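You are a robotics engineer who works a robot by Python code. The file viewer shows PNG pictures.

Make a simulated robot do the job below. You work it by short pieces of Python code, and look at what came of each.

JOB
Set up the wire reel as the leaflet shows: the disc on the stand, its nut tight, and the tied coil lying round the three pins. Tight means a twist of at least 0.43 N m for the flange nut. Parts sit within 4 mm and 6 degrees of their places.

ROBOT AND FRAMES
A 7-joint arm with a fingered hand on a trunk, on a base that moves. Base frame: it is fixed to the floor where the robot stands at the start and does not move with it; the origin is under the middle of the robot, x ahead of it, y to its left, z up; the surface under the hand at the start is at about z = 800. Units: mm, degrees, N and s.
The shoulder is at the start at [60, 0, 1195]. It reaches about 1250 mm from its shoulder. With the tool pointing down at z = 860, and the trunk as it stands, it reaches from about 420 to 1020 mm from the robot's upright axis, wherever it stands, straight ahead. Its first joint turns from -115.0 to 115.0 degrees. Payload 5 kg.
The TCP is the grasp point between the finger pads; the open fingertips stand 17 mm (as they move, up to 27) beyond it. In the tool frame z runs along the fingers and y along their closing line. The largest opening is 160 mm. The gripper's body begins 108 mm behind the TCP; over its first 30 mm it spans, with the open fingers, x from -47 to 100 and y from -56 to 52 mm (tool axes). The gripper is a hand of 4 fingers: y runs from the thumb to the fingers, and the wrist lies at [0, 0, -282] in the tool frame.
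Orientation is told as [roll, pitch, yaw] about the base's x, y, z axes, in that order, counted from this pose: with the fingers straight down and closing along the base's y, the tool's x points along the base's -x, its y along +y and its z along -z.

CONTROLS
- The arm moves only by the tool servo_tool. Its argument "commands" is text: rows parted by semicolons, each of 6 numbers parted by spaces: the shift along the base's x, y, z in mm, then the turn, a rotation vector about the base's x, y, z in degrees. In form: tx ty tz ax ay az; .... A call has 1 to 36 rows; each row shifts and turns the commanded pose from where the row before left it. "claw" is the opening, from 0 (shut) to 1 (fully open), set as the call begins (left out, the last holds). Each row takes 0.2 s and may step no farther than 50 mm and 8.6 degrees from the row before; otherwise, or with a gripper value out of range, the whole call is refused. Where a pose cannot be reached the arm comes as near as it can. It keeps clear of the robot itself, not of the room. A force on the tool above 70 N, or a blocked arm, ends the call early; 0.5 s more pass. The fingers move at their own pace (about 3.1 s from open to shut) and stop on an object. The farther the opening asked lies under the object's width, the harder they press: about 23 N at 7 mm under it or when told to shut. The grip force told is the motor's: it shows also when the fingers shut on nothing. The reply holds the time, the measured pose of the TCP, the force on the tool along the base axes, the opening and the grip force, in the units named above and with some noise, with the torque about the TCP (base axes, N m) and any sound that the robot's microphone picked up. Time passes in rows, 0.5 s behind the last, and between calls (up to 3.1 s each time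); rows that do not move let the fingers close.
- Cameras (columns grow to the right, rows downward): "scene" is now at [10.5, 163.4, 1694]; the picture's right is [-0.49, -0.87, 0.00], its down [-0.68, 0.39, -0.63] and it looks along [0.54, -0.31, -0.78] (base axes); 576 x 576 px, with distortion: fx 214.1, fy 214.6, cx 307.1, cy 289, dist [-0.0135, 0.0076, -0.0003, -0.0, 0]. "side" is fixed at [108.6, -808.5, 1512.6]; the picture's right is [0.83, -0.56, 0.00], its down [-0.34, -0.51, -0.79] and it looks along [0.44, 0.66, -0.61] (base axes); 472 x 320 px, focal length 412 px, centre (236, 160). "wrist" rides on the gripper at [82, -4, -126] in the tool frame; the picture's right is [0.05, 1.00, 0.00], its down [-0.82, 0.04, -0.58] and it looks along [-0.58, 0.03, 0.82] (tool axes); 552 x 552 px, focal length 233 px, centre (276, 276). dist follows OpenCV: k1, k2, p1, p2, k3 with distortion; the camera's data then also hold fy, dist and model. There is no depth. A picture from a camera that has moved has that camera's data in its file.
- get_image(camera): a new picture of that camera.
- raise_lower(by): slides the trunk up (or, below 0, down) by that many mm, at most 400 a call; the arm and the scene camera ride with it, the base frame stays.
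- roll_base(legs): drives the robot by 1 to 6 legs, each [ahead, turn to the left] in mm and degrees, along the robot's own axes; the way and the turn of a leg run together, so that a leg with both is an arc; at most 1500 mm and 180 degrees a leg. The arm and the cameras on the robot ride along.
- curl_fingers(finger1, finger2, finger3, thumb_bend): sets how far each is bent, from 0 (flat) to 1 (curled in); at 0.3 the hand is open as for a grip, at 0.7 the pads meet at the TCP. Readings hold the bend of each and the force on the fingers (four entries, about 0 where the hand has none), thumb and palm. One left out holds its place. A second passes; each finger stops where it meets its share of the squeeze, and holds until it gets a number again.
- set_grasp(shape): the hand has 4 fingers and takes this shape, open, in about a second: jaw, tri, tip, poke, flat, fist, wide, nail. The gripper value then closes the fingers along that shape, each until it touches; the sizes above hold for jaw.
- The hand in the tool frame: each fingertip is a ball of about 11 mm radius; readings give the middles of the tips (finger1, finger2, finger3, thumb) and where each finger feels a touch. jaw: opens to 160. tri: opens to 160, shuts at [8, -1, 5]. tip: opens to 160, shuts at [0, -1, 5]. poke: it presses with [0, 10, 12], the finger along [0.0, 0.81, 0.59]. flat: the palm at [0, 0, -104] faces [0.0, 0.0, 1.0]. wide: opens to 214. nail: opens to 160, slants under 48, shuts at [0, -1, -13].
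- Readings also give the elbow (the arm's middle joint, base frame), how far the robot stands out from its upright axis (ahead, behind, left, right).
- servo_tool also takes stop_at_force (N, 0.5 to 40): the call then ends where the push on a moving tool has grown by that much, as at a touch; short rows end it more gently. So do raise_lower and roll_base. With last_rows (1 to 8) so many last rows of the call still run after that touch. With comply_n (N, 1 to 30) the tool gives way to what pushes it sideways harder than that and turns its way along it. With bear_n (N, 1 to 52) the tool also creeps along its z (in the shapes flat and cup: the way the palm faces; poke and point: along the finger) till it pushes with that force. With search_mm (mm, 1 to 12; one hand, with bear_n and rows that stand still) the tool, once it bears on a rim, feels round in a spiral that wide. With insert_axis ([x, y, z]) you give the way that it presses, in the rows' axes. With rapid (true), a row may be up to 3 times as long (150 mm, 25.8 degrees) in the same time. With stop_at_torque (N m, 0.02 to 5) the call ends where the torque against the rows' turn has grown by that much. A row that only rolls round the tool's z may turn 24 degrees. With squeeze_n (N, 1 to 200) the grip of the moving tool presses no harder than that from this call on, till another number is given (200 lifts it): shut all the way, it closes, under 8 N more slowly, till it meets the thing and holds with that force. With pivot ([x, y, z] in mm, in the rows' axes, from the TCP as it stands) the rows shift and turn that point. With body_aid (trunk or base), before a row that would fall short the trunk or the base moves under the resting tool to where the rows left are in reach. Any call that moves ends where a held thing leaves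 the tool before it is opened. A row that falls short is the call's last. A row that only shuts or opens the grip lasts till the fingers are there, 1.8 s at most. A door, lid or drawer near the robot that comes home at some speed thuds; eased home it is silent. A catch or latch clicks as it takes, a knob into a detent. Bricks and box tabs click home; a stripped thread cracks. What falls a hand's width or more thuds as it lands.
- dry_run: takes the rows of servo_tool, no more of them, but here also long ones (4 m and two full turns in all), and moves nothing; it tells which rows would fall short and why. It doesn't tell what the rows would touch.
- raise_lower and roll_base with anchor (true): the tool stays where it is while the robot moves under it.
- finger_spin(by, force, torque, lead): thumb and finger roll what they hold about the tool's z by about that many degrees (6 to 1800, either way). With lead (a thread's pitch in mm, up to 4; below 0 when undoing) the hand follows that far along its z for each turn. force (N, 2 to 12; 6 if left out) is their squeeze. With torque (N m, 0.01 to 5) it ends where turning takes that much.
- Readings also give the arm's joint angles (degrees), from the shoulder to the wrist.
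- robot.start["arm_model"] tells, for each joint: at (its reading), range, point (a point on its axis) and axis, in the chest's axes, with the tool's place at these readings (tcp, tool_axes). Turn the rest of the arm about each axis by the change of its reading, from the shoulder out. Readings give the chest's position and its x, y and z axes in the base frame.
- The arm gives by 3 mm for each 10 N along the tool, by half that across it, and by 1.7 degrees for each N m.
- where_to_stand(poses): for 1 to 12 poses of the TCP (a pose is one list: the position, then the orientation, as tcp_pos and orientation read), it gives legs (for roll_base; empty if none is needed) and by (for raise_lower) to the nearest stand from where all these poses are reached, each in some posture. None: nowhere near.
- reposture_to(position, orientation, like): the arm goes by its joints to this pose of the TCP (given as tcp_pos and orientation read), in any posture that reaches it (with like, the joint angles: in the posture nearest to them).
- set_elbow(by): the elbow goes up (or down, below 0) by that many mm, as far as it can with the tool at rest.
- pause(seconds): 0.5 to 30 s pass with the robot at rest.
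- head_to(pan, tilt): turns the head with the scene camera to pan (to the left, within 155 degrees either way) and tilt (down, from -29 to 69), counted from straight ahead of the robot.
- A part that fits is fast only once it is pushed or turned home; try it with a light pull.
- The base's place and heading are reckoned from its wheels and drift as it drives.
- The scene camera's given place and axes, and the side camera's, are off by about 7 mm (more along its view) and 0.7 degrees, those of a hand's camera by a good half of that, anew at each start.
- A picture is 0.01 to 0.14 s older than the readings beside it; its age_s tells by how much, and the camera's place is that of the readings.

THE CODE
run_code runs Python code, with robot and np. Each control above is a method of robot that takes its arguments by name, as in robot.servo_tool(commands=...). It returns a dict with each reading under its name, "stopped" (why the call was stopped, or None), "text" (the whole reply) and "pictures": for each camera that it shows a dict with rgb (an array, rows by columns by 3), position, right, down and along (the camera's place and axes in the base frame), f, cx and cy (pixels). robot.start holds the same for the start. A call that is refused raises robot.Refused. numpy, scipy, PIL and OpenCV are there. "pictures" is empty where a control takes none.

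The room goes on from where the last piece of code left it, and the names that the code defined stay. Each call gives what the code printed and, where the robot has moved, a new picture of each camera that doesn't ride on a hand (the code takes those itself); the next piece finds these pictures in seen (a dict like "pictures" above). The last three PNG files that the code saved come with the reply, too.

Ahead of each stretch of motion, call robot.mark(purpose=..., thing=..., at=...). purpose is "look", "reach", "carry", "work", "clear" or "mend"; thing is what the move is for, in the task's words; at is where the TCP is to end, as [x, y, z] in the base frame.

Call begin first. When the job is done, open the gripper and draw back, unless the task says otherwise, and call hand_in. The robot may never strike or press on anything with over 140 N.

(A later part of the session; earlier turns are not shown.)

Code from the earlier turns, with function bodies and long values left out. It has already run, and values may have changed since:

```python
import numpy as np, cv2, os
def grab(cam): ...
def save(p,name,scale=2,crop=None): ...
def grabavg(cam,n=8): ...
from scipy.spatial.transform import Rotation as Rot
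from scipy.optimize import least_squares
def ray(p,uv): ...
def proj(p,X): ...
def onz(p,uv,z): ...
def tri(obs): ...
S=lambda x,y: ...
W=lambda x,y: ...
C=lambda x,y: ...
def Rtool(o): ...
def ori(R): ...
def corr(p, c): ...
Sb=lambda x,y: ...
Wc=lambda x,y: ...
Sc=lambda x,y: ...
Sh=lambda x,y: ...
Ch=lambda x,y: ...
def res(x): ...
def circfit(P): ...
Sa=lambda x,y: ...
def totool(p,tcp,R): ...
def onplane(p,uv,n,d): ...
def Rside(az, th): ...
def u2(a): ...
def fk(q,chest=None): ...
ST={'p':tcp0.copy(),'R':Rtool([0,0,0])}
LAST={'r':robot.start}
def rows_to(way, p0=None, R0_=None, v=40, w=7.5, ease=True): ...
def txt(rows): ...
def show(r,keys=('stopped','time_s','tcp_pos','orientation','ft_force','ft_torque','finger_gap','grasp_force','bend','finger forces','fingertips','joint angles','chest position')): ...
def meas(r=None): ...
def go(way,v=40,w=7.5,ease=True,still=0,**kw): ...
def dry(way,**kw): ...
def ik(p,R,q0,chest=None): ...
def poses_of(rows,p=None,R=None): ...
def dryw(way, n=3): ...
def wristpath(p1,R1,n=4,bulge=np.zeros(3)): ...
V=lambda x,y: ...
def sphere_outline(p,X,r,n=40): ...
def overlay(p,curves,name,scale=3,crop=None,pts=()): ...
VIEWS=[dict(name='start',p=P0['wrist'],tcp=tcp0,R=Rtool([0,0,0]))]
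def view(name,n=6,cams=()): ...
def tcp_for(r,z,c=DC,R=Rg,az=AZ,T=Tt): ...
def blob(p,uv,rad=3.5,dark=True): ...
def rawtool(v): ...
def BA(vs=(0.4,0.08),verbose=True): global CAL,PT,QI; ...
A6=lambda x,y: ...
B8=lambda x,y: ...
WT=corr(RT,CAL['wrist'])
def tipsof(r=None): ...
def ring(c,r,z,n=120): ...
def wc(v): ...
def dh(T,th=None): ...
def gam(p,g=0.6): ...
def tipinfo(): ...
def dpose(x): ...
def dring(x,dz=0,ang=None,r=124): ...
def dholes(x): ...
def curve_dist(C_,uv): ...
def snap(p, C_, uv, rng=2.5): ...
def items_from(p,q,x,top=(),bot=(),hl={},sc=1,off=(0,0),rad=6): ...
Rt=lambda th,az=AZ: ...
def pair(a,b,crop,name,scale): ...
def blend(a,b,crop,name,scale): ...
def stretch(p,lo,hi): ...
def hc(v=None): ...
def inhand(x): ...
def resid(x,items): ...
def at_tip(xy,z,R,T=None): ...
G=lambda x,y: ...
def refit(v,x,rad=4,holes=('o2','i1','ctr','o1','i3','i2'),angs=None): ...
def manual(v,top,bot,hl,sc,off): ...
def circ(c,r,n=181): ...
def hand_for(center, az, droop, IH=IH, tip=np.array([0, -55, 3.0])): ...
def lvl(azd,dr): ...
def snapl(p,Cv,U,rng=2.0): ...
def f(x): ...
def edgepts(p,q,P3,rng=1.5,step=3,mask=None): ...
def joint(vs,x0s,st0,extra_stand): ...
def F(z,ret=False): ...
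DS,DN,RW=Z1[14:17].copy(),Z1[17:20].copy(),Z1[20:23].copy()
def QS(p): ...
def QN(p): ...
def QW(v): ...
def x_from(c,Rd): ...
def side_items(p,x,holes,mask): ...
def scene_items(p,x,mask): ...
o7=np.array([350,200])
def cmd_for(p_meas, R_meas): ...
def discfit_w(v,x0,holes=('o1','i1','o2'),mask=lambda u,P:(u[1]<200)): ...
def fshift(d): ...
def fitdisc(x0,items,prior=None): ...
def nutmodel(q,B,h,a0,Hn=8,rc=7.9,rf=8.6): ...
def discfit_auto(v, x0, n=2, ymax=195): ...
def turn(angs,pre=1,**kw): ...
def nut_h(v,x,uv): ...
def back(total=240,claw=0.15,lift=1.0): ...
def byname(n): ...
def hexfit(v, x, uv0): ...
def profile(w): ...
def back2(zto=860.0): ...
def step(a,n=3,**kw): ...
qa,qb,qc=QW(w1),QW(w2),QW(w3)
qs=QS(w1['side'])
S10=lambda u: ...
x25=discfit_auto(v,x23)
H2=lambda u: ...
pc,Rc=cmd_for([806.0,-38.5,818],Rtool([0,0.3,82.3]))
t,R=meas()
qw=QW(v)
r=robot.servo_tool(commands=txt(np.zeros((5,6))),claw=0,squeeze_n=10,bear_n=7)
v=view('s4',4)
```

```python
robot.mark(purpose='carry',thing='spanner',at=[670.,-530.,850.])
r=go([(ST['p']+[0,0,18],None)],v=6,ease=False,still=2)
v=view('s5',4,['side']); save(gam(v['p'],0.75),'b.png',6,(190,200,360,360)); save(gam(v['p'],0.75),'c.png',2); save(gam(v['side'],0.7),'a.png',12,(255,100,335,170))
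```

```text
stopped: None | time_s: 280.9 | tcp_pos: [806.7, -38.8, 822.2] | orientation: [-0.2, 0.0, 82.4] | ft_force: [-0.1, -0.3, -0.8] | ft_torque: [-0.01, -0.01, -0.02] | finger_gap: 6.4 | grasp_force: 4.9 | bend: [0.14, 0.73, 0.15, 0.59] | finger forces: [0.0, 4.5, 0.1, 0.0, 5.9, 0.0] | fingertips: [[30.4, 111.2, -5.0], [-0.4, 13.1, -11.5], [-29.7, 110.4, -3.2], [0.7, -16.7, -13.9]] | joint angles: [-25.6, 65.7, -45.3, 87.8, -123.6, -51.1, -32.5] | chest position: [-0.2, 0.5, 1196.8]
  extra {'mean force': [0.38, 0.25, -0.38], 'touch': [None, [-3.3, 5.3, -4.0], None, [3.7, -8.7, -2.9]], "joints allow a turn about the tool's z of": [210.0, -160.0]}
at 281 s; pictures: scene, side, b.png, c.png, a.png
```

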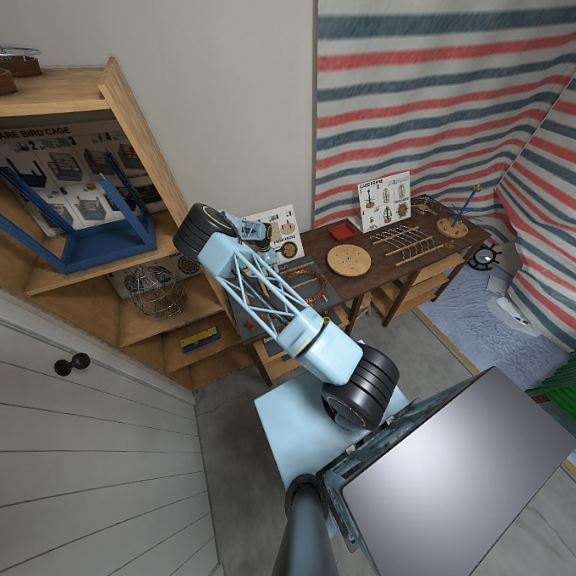

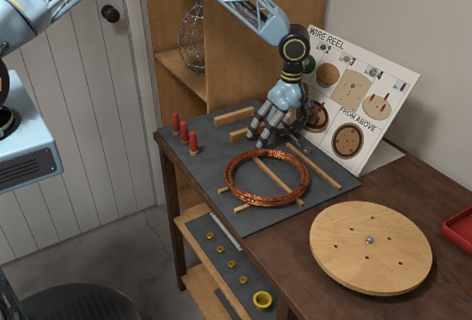

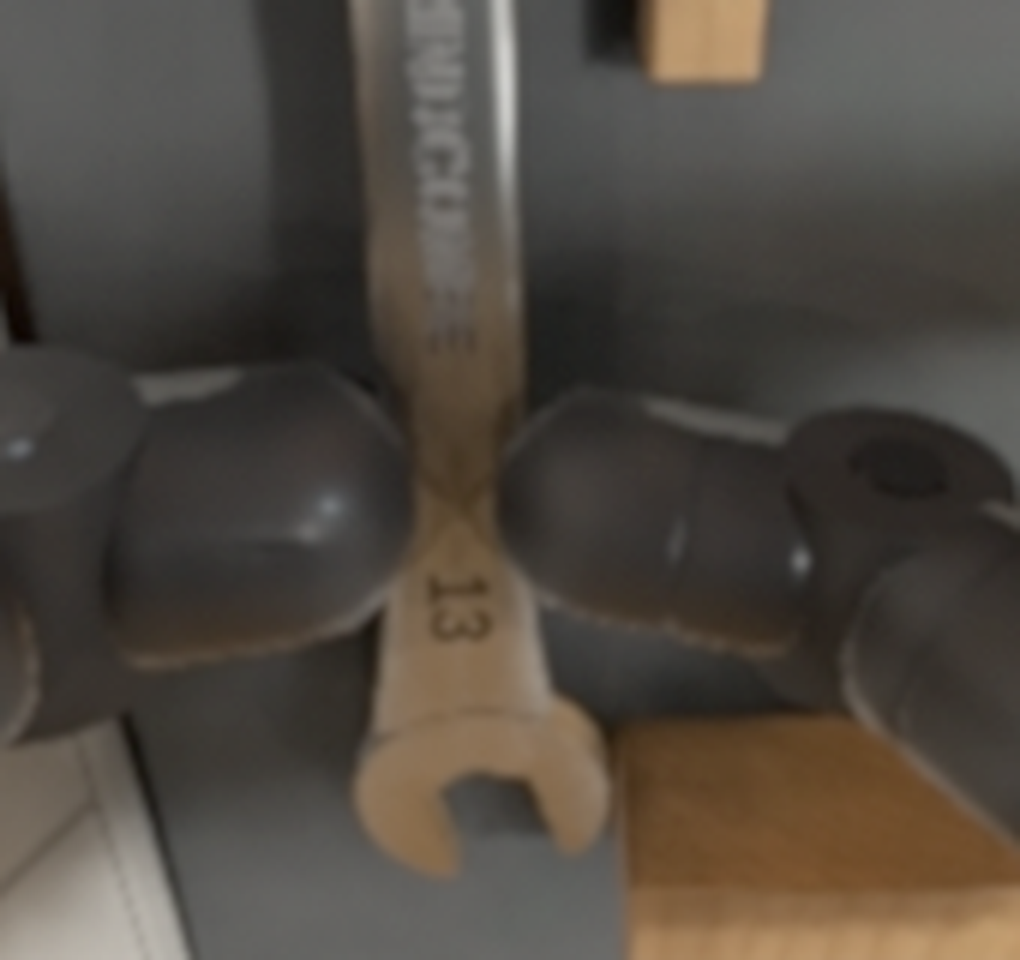

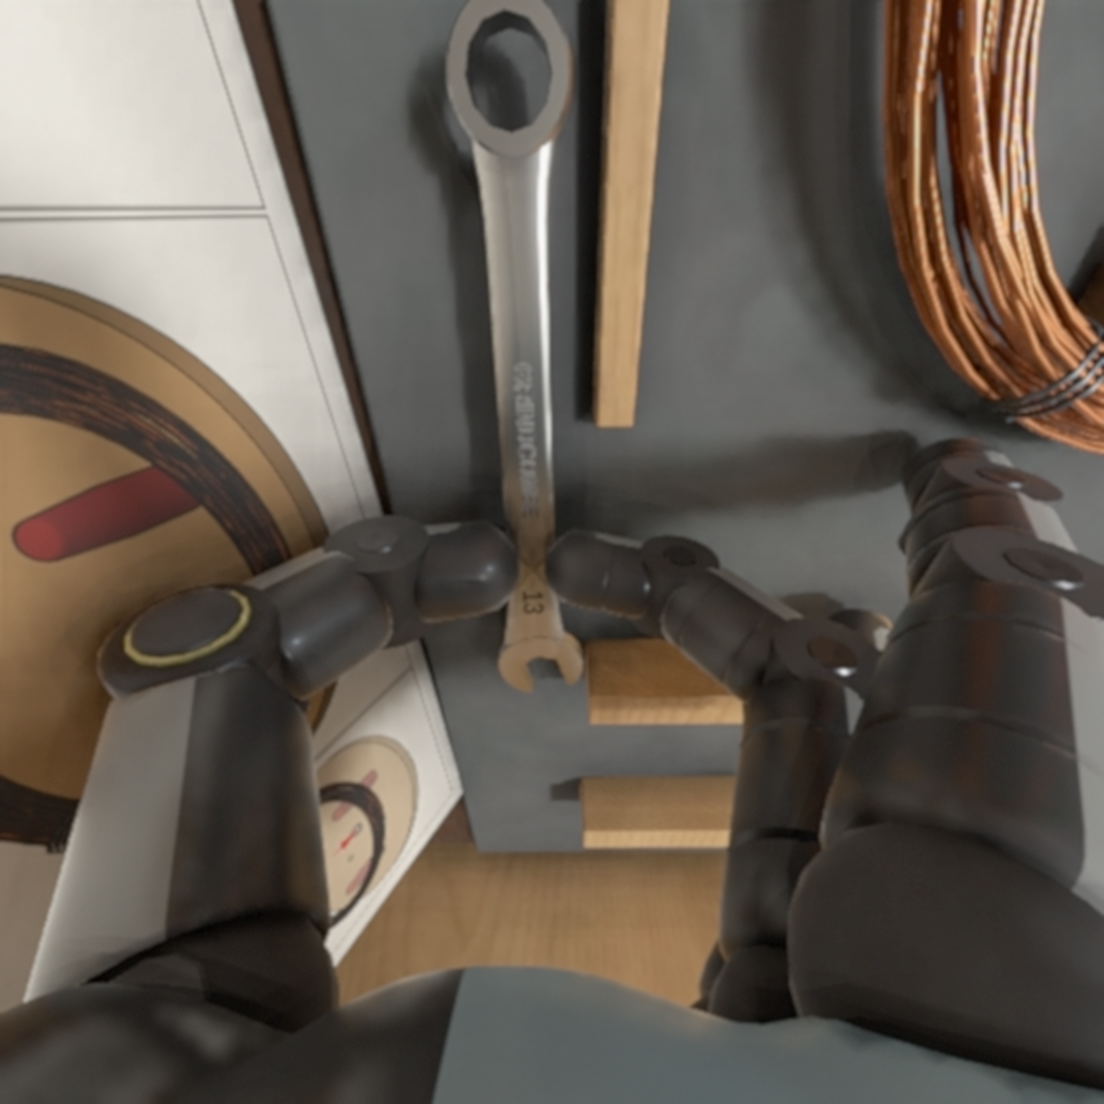

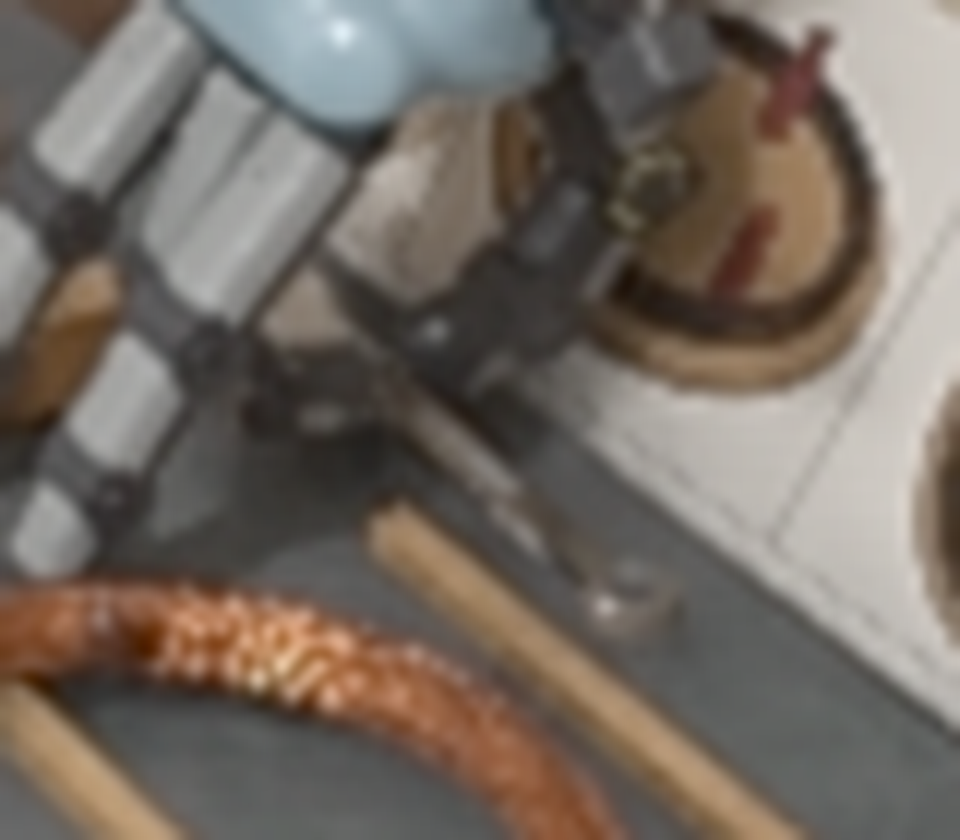

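```python
w=byname('n25')[0]; q=QW(w); B=x25[:3]
A=[]
for u in[(385,385),(575,412),(637,545),(545,672),(365,655),(287,510)]:
    P=onz(q,np.array(u)/16+(235,210),B[2]+10.3); A.append(P)
A=np.array(A); c=A.mean(0); an=np.degrees(np.arctan2(*(A-c)[:,[1,0]].T)); print(c-B,an.round(1),(an%60).round(1),np.linalg.norm(A-c,axis=1))
w=byname('n21')[0]; q=QW(w)
A=np.array([onz(q,np.array(u)/12+(225,215),843.7+10.3) for u in[(512,483),(628,560),(625,690),(497,722),(385,660),(392,540)]]); c=A.mean(0); an=np.degrees(np.arctan2(*(A-c)[:,[1,0]].T)); print((an%60).round(1))
s2,s3,s5=byname('s2')[0],byname('s3')[0],byname('s5')[0]
save(stretch(s2['p']) if False else gam(s2['p'],0.7),'a.png',18,(245,300,305,345)); save(gam(s3['p'],0.7),'b.png',18,(245,310,305,355)); save(gam(grabavg('wrist',10),0.7),'c.png',18,(243,310,303,355))
```

```text
[-0.63  0.17 10.3 ] [ -93.3 -158.6  146.8   87.3   24.3  -36.1] [26.7 21.4 26.8 27.3 24.3 23.9] [7.65 7.45 7.48 7.71 7.66 7.79]
[28.  27.3 22.1 25.8 26.3 24.3]
at 281 s; pictures: a.png, b.png, c.png
```

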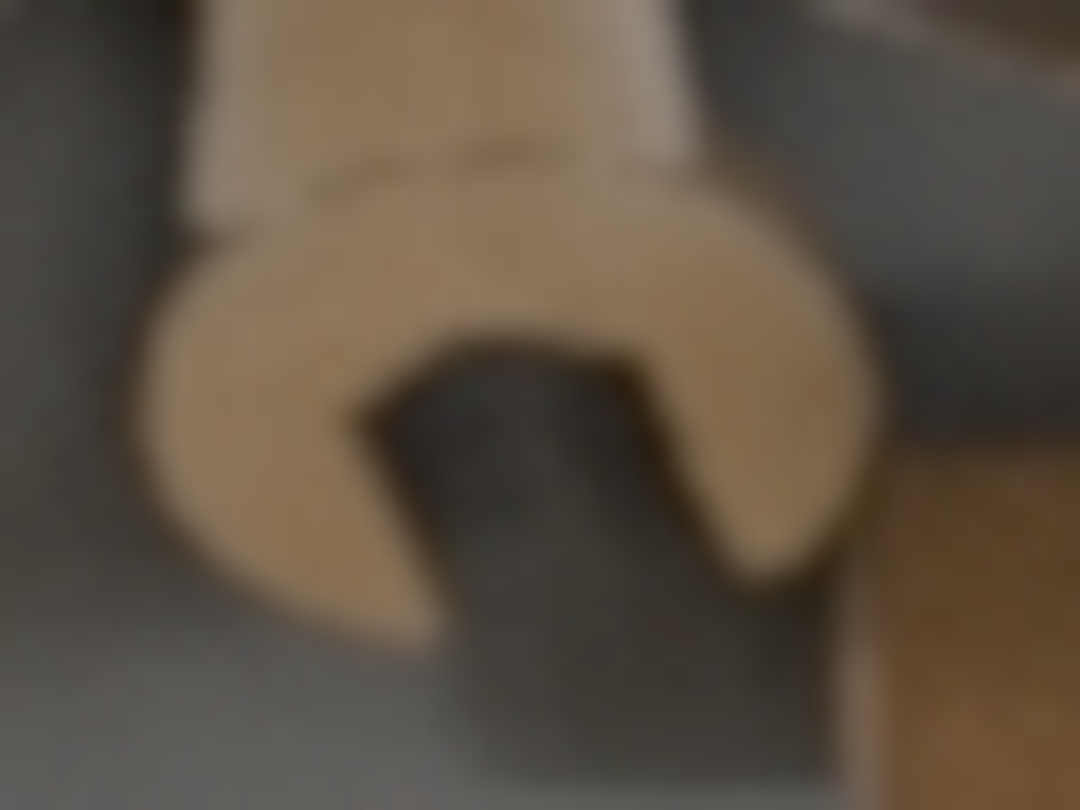

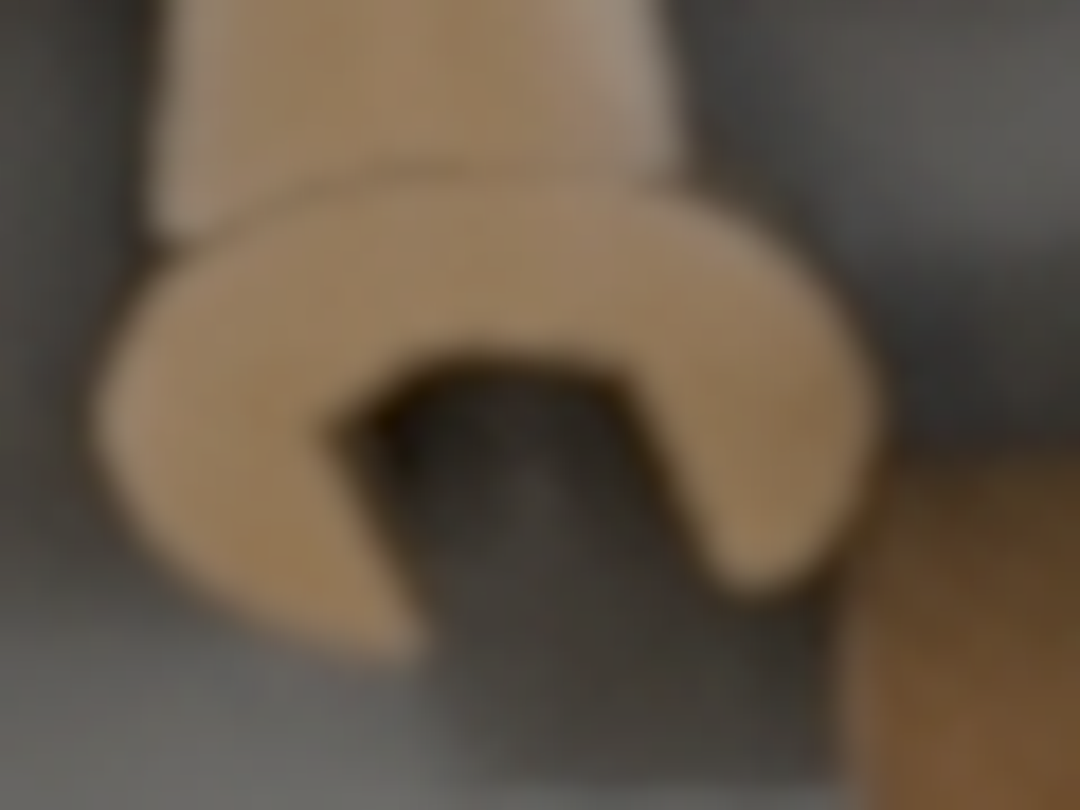

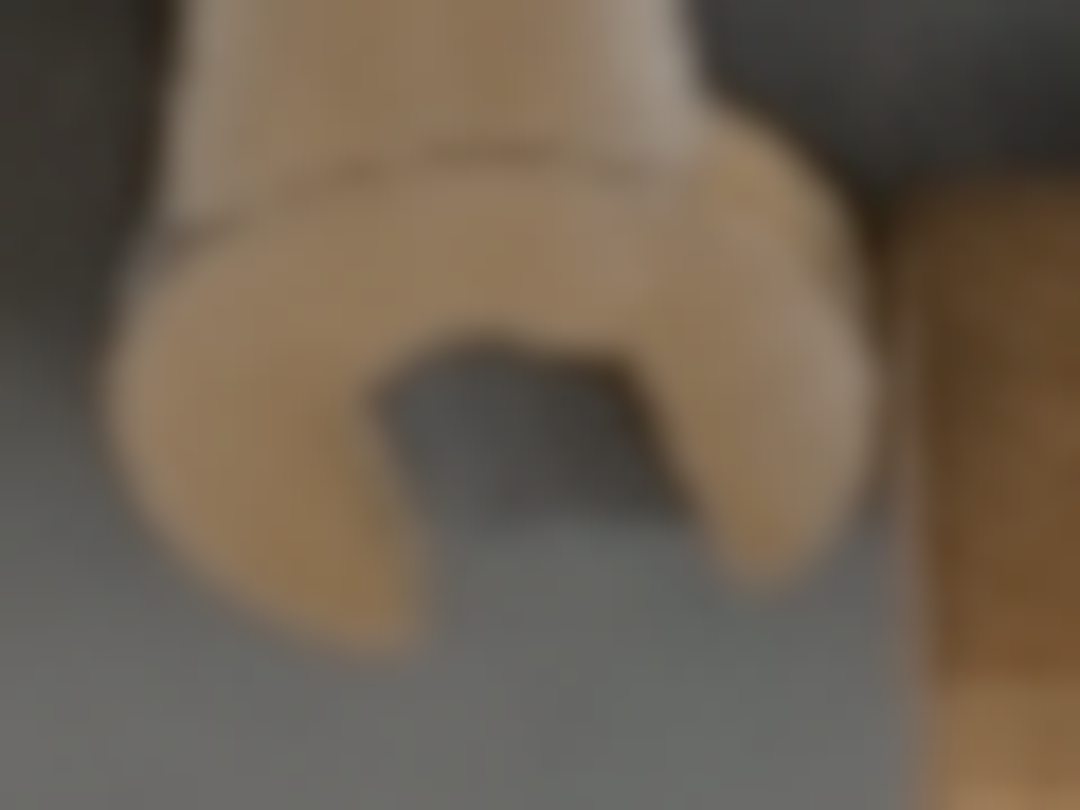

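```python
q3=QW(s3); U3=lambda u:np.array(u)/18+(245,310)
P={k:onz(q3,U3(u),814.2) for k,u in dict(L=(325,432),R=(632,372),A=(465,352),Lt=(425,635),Rt=(722,580)).items()}
dL=P['Lt']-P['L']; dR=P['Rt']-P['R']; print(P,np.degrees(np.arctan2(dL[1],dL[0])),np.degrees(np.arctan2(dR[1],dR[0])))
dj=dL/np.linalg.norm(dL)+dR/np.linalg.norm(dR); dj/=np.linalg.norm(dj); nj=np.cross([0,0,1],dj)
print('slot',(P['R']-P['L'])@nj,(P['Rt']-P['Lt'])@nj,'len',dL@dj,dR@dj,'apex',(P['A']-(P['L']+P['R'])/2)@dj,(P['A']-(P['L']+P['R'])/2)@nj)
seat0=(P['L']+P['R'])/2+dj*4.0; ring0=onz(q3,np.array((491,67))/2,816.6); print('seat',seat0,'ring',ring0,np.linalg.norm(seat0-ring0))
# in hand
U5=lambda u:np.array(u)/18+(243,310); qt=corr(dict(WT),np.r_[0,0,0,RW])
Pj={k:onplane(qt,U5(u),[0,0,1],-4.7) for k,u in dict(R=(635,360),A=(485,338),Rt=(722,575)).items()}
ring5=onplane(qt,np.array((510,72))/2,[0,0,1],-7.0); print(Pj,ring5)
# planar fit of the board model to these
M=np.array([P['R'],P['A'],P['Rt'],ring0]); Mt=(M-s3['tcp'])@s3['R']; Ob=np.array([Pj['R'],Pj['A'],Pj['Rt'],ring5])
def f(x):
    c,s=np.cos(x[2]),np.sin(x[2]); return ((Mt[:,:2]@np.array([[c,s],[-s,c]])+x[:2])-Ob[:,:2]).ravel()
s=least_squares(f,[0.1,0.1,0.01]); print(s.x[:2],np.degrees(s.x[2]),s.fun.round(2))
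c_,s_=np.cos(s.x[2]),np.sin(s.x[2]); Mx=np.array([[c_,s_],[-s_,c_]])
JS=np.r_[((seat0-s3['tcp'])@s3['R'])[:2]@Mx+s.x[:2],-2.0]; JD=np.r_[(dj@s3['R'])[:2]@Mx,0]; print('seat in tool',JS,'dir',JD,np.degrees(np.arctan2(JD[1],-JD[0])))
```

```text
{'L': array([813.56,   8.55, 814.2 ]), 'R': array([801.26,   6.09, 814.2 ]), 'A': array([807.64,   4.43, 814.2 ]), 'Lt': array([810.86,  21.18, 814.2 ]), 'Rt': array([798.49,  18.73, 814.2 ])} 102.08584998124074 102.36314388993667
slot 12.542012771810871 12.604552012749847 len 12.90817756884663 12.93607975756499 apex -2.8742705939043987 0.3946825897822622
seat [806.57  11.23 814.2 ] ring [ 802.35 -140.9   816.6 ] 152.21119353410177
{'R': array([-47.11,   8.4 ,  -4.7 ]), 'A': array([-46.11,   2.4 ,  -4.7 ]), 'Rt': array([-59.99,  12.76,  -4.7 ])} [100.66  -8.02  -7.  ]
[-1.68  0.34] 1.5964577506858115 [ 0.28  0.21  0.26 -0.31  0.88 -0.07 -1.41  0.17]
seat in tool [-52.5    3.87  -2.  ] dir [-0.95  0.31  0.  ] 18.227353074447617
at 281 s; pictures: none, as the robot has not moved
```

```python
STUD=np.array([670.7,-478.8,843.0]); PH=85.3
def span_pose(backoff,h,ph=None,roll=1.5,JS_=None,JD_=None):
    ph=PH if ph is None else ph; JS_=JS if JS_ is None else JS_; JD_=JD if JD_ is None else JD_
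    yaw=ph-np.degrees(np.arctan2(JD_[1],-JD_[0])); Rm=Rtool([0,0,yaw])
    Rm=Rot.from_rotvec(np.cross(Rm[:,1],[0,0,1])*np.radians(roll)).as_matrix()@Rm
    d=np.array([np.cos(np.radians(ph)),np.sin(np.radians(ph)),0])
    return STUD+[0,0,h]-d*backoff-Rm@JS_,Rm
pm,Rm=span_pose(24,14); print(pm,ori(Rm),Rm[:,1])
pc,Rc=cmd_for(pm,Rm)
way=[(ST['p']+[-3,0,40],None),(np.array([770,-130,885]),Rtool([0,0,80])),(np.array([680,-460,885]),Rc),(pc+[0,0,12],Rc),(pc,Rc)]
rows,_,_=rows_to(way,v=20); print(len(rows))
r=go(way,v=20,still=2)
v=view('s6',8,['side']); save(gam(v['p'],0.75),'b.png',2); save(gam(v['p'],0.75),'a.png',14,(238,305,318,380))
```

```text
[ 651.8  -552.56  854.9 ] [ 1.5   0.   67.07] [-0.92  0.39  0.03]
32
stopped: None | time_s: 287.8 | tcp_pos: [651.5, -554.3, 855.1] | orientation: [1.6, 0.1, 67.2] | ft_force: [-0.4, 0.2, 0.2] | ft_torque: [0.03, -0.03, 0.02] | finger_gap: 6.4 | grasp_force: 5.6 | bend: [0.14, 0.73, 0.15, 0.59] | finger forces: [0.1, 4.2, 0.1, 0.0, 5.7, 0.0] | fingertips: [[30.4, 111.2, -5.0], [-0.4, 13.1, -11.5], [-29.7, 110.4, -3.2], [0.7, -16.7, -13.9]] | joint angles: [16.2, 70.5, -50.7, 73.8, -125.1, -62.1, -50.7] | chest position: [-0.4, 0.2, 1196.8]
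  extra {'mean force': [-0.04, -0.4, -0.8], 'touch': [None, [-3.4, 4.9, -4.6], None, [5.0, -9.0, -3.8]], "joints allow a turn about the tool's z of": [230.0, -140.0]}
at 288 s; pictures: scene, side, b.png, a.png
```

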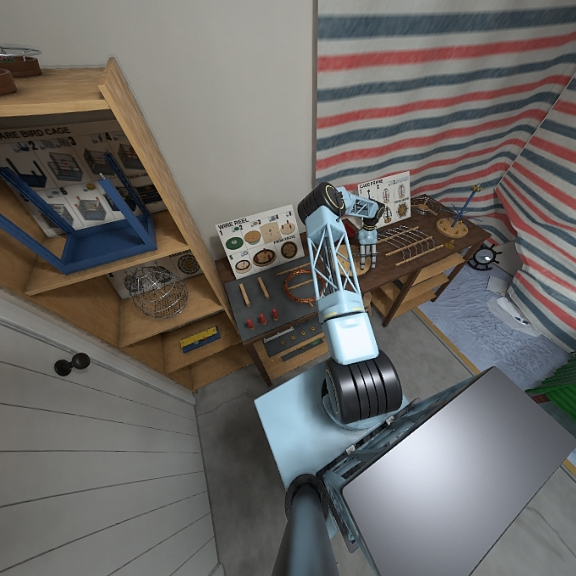

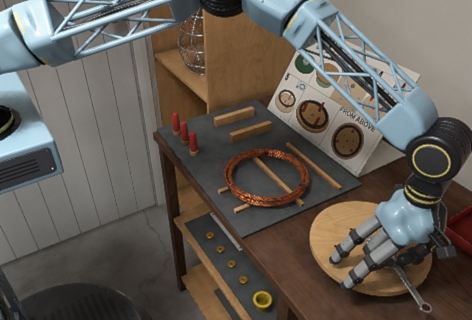

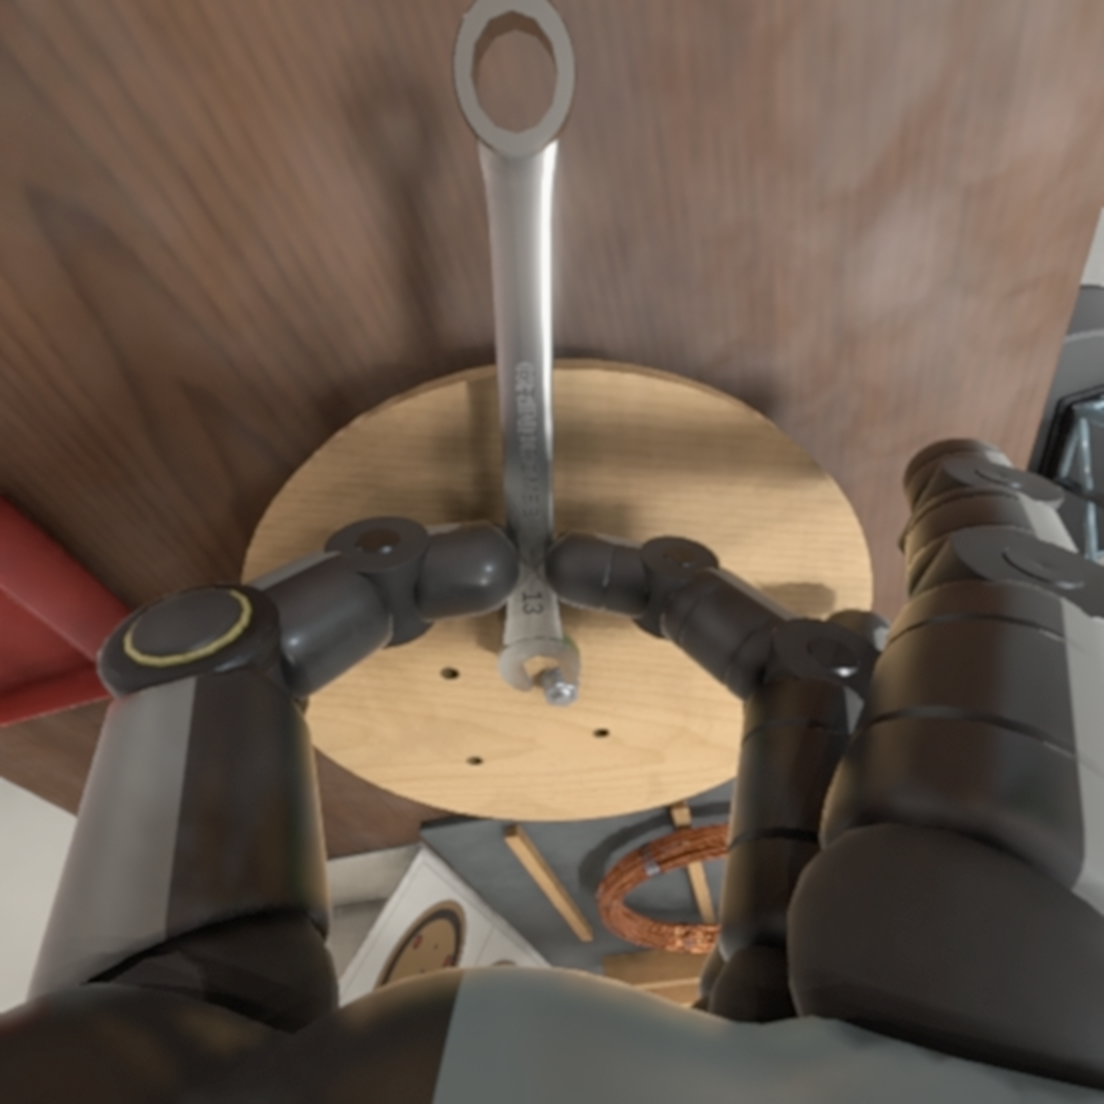

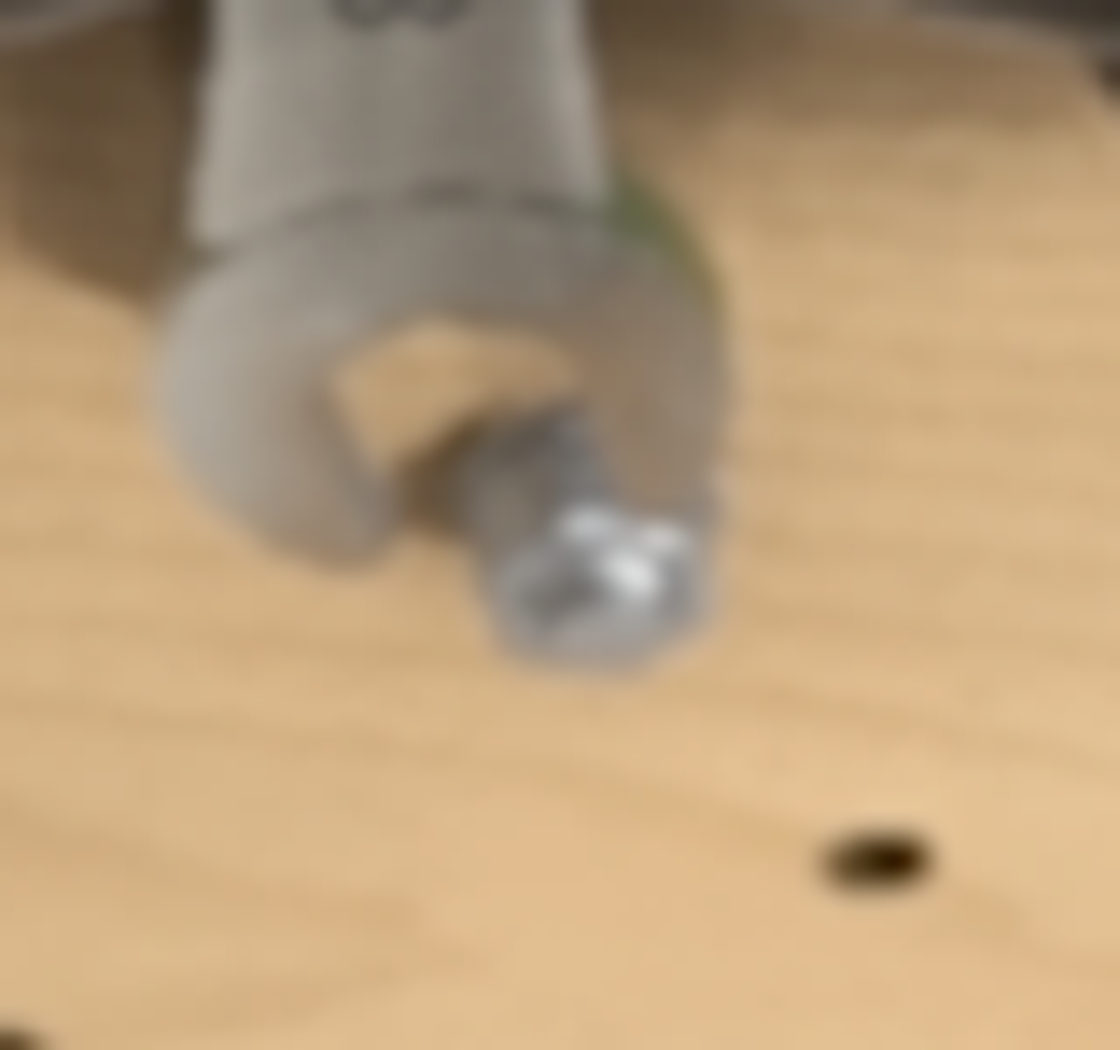

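```python
def discfit_span(v,x0):
    qw=QW(v); p=v['p']; x=np.array(x0,float)
    for i in range(2):
        H=dholes(x); it=[]
        for k in('o1','o2','o3','i1','i2','i3'):
            u=proj(qw,H[k])
            if 190<u[0]<340 and u[1]>328 and np.linalg.norm(u-(270,333))>30: it.append((qw,k,blob(p,u,5.5),0.25))
        it+=[(qw,'top',u,0.5) for u in edgepts(p,qw,dring(x),2,3,lambda u,P:((u[1]>365 and 170<u[0]<355) or (215<u[1]<275 and (u[0]<160 or 400<u[0]<445))))]
        it+=[(qw,'bot',u,0.7) for u in edgepts(p,qw,dring(x,-12),1.5,3,lambda u,P:(u[1]<195 and abs(u[0]-262)>22))]
        x=fitdisc(x,it)
    return x
v=VIEWS[-1]; qw=QW(v); t,R=meas(); x26=discfit_span(v,x25)
# spanner model in its own frame: origin at the seat (top face), x along the jaw
Ms=np.stack([dj,nj,[0,0,1]],1)
outl=np.array([onz(q3,U3(u),814.2) for u in[(325,432),(425,635),(405,660),(330,650),(220,590),(130,500),(92,415),(120,320),(185,255),(330,185),(480,160),(680,180),(790,240),(865,340),(888,420),(860,510),(800,585),(755,600),(722,580),(632,372),(540,358),(465,352),(390,378),(325,432)]])
OUT=(outl-seat0)@Ms; RING=(ring0-seat0)@Ms; print(OUT.round(1),RING)
def span_curves(q,c,Rs):
    return [proj(q,c+OUT@Rs.T),proj(q,c+(OUT+[0,0,-5.5])@Rs.T),proj(q,c+(circ(RING,10.7))@Rs.T)]
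def span_world(t,R,js,jd):
    Rt_=np.stack([jd,np.cross([0,0,-1],jd),[0,0,-1]],1); return t+R@(js+[0,0,-2.7]),R@Rt_
c,Rs=span_world(t,R,JS,JD)
overlay(gam(v['p'],0.75),span_curves(qw,c,Rs)+nutmodel(qw,x26[:3],0.5,25.3,Hn=10,rc=7.5,rf=8.3)[:2],'a.png',14,(238,305,318,380))
overlay(gam(v['p'],0.75),span_curves(qw,c,Rs),'b.png',10,(215,0,300,90))
overlay(gam(v['side'],0.75),span_curves(QS(v['side']),c,Rs),'c.png',14,(380,255,445,320))
d=np.array([np.cos(np.radians(PH)),np.sin(np.radians(PH)),0]); e=c-x26[:3]; print('along',e@d,'left',e@np.cross([0,0,1],d),'top face height',e[2],'dir',np.degrees(np.arctan2(Rs[1,0],Rs[0,0])))
```

```text
disc [ 669.88 -480.22  843.48    0.58    0.33   38.68] rms 0.61 sd [0.16 0.13 0.2  0.13 0.14 0.27]
disc [ 669.75 -480.3   843.6     0.54    0.33   38.59] rms 0.58 sd [0.16 0.13 0.2  0.12 0.14 0.28]
[[ -4.1  -6.3   0. ]
 [  8.8  -6.3   0. ]
 [ 10.1  -7.6   0. ]
 [  8.6 -10.3   0. ]
 [  3.7 -13.4   0. ]
 [ -2.5 -15.    0. ]
 [ -7.7 -14.7   0. ]
 [-12.5 -11.8   0. ]
 [-15.1  -8.2   0. ]
 [-17.1  -1.7   0. ]
 [-16.7   4.1   0. ]
 [-13.5  10.9   0. ]
 [ -9.2  14.1   0. ]
 [ -3.   15.4   0. ]
 [  1.7  15.1   0. ]
 [  6.5  12.7   0. ]
 [ 10.3   9.3   0. ]
 [ 10.6   7.3   0. ]
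 [  9.    6.3   0. ]
 [ -3.9   6.3   0. ]
 [ -5.7   3.1   0. ]
 [ -6.9   0.4   0. ]
 [ -6.3  -2.8   0. ]
 [ -4.1  -6.3   0. ]] [-147.79   36.34    2.4 ]
along -24.176828313109493 left -0.6393378924731287 top face height 16.217834990583697 dir 85.42046895010859
at 288 s; pictures: a.png, b.png, c.png
```

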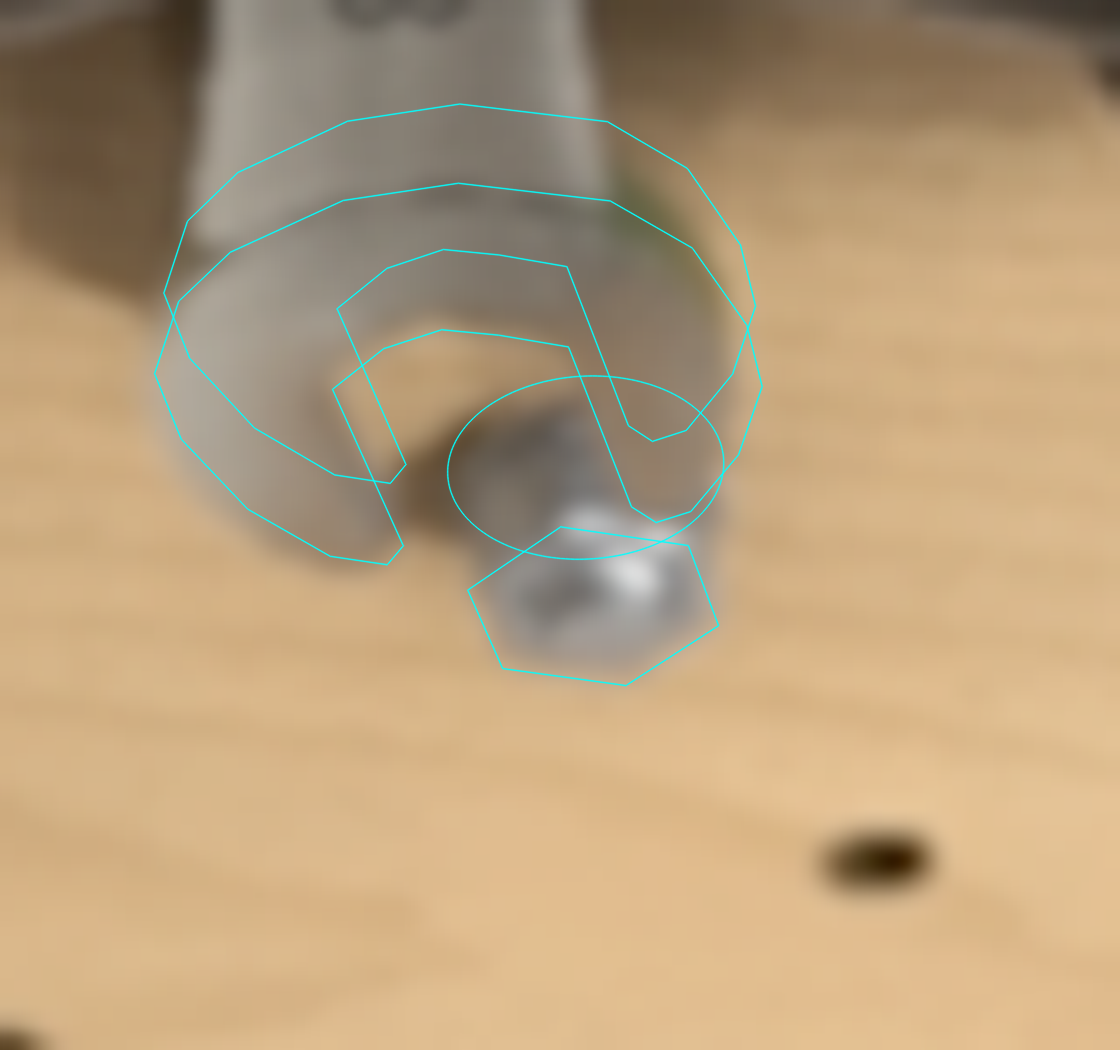

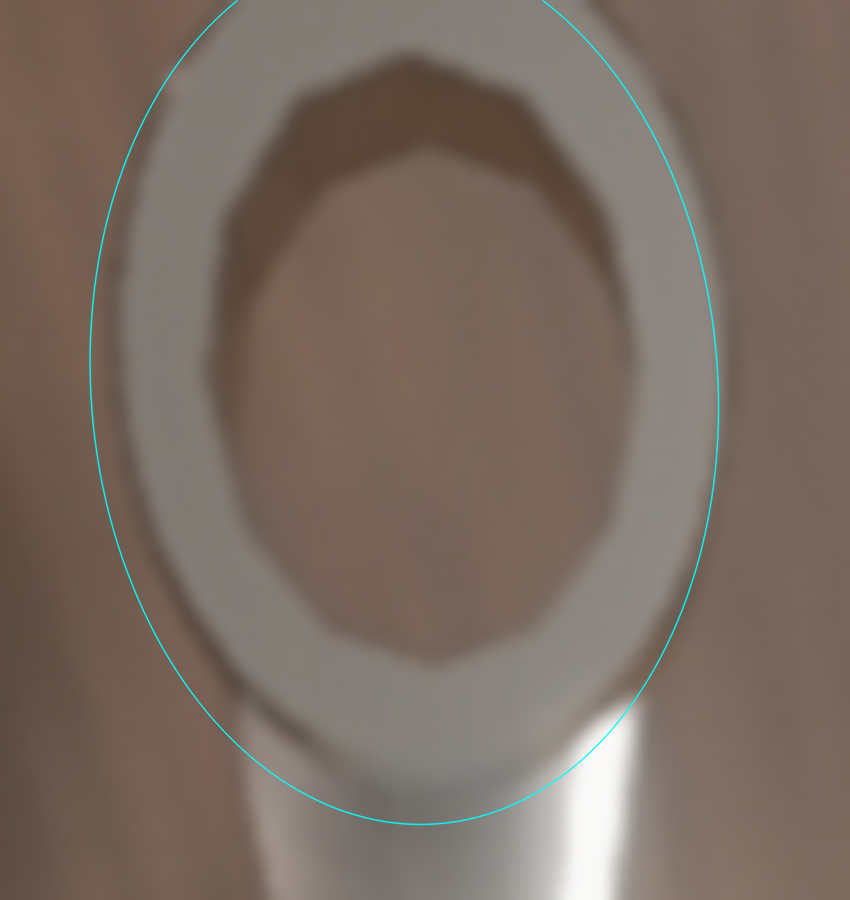

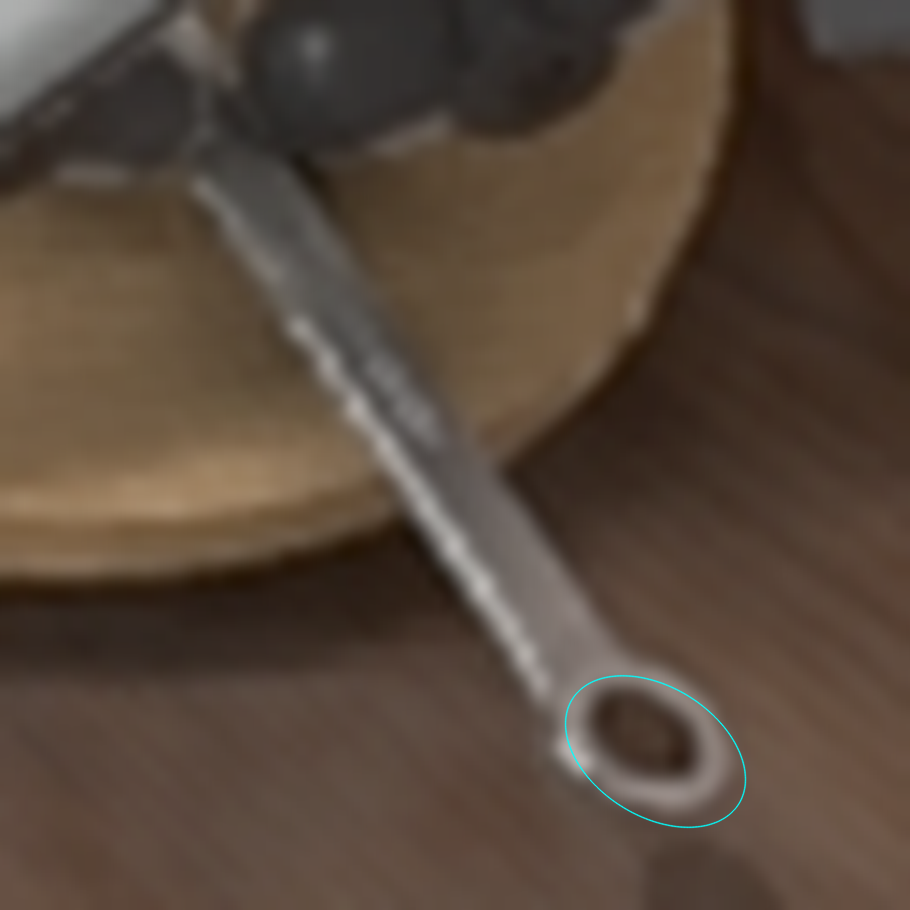

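```python
JS=JS+[0,-0.65,-0.7]; a_=np.radians(17.8); JD=np.array([-np.cos(a_),np.sin(a_),0])
dJ=np.array([np.cos(np.radians(PH)),np.sin(np.radians(PH)),0]); nJ=np.cross([0,0,1],dJ)
def move_seat(dp,drot=np.zeros(3),**kw):
    # shift the jaw's seat by dp and turn about it
    Q=Rot.from_rotvec(np.radians(drot)).as_matrix(); s_=ST['p']+ST['R']@JS; Rn=Q@ST['R']
    return (s_+dp-Rn@JS,Rn)
ax=np.cross(ST['R'][:,1],[0,0,1]); ax/=np.linalg.norm(ax)
w1_=move_seat(nJ*1.2+[0,0,-8.5]+dJ*4,ax*0.6+[0,0,0.4]); w2_=(w1_[0]+dJ*4.5,w1_[1])
robot.mark(purpose='work',thing='flange nut, with the spanner',at=[float(a) for a in w2_[0]+dJ*15])
r=go([w1_,w2_],v=2.5,w=0.5,still=2)
def span_look(name,x0):
    v=view(name,10); qw=QW(v); t,R=meas(); x=discfit_span(v,x0); c,Rs=span_world(t,R,JS,JD)
    e=c-x[:3]; print('along',round(e@dJ,2),'left',round(e@nJ,2),'top face height',round(e[2],2),'dir',round(np.degrees(np.arctan2(Rs[1,0],Rs[0,0])),2))
    overlay(gam(v['p'],0.75),span_curves(qw,c,Rs)[:1]+nutmodel(qw,x[:3],0.5,PH,Hn=10,rc=7.5,rf=8.3)[:1],'a.png',18,(243,308,305,365))
    save(gam(v['p'],0.75),'b.png',18,(243,308,305,365)); return x
x26=span_look('s7',x26)
```

```text
stopped: None | time_s: 289.9 | tcp_pos: [650.4, -544.6, 845.9] | orientation: [2.0, 0.0, 67.2] | ft_force: [0.0, 0.6, -0.3] | ft_torque: [-0.02, -0.01, 0.01] | finger_gap: 6.2 | grasp_force: 5.1 | bend: [0.14, 0.74, 0.15, 0.59] | finger forces: [0.0, 4.5, 0.1, 0.0, 6.5, 0.0] | fingertips: [[30.4, 111.2, -5.0], [-0.4, 13.1, -11.5], [-29.7, 110.4, -3.2], [0.7, -16.7, -13.9]] | joint angles: [15.6, 70.8, -50.5, 74.7, -124.9, -61.7, -50.8] | chest position: [-0.3, 0.1, 1196.8]
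  extra {'mean force': [-0.01, 0.2, -0.44], 'touch': [None, [-2.4, 4.7, -4.2], None, [2.9, -9.5, -3.1]], "joints allow a turn about the tool's z of": [230.0, -140.0]}
disc [ 670.08 -479.41  842.87    0.61    0.09   38.47] rms 0.72 sd [0.15 0.11 0.19 0.12 0.14 0.25]
disc [ 670.5  -479.07  842.85    0.55    0.27   38.59] rms 0.63 sd [0.15 0.11 0.18 0.12 0.14 0.25]
along -16.12 left 1.23 top face height 8.56 dir 84.99
at 290 s; pictures: scene, side, a.png, b.png
```

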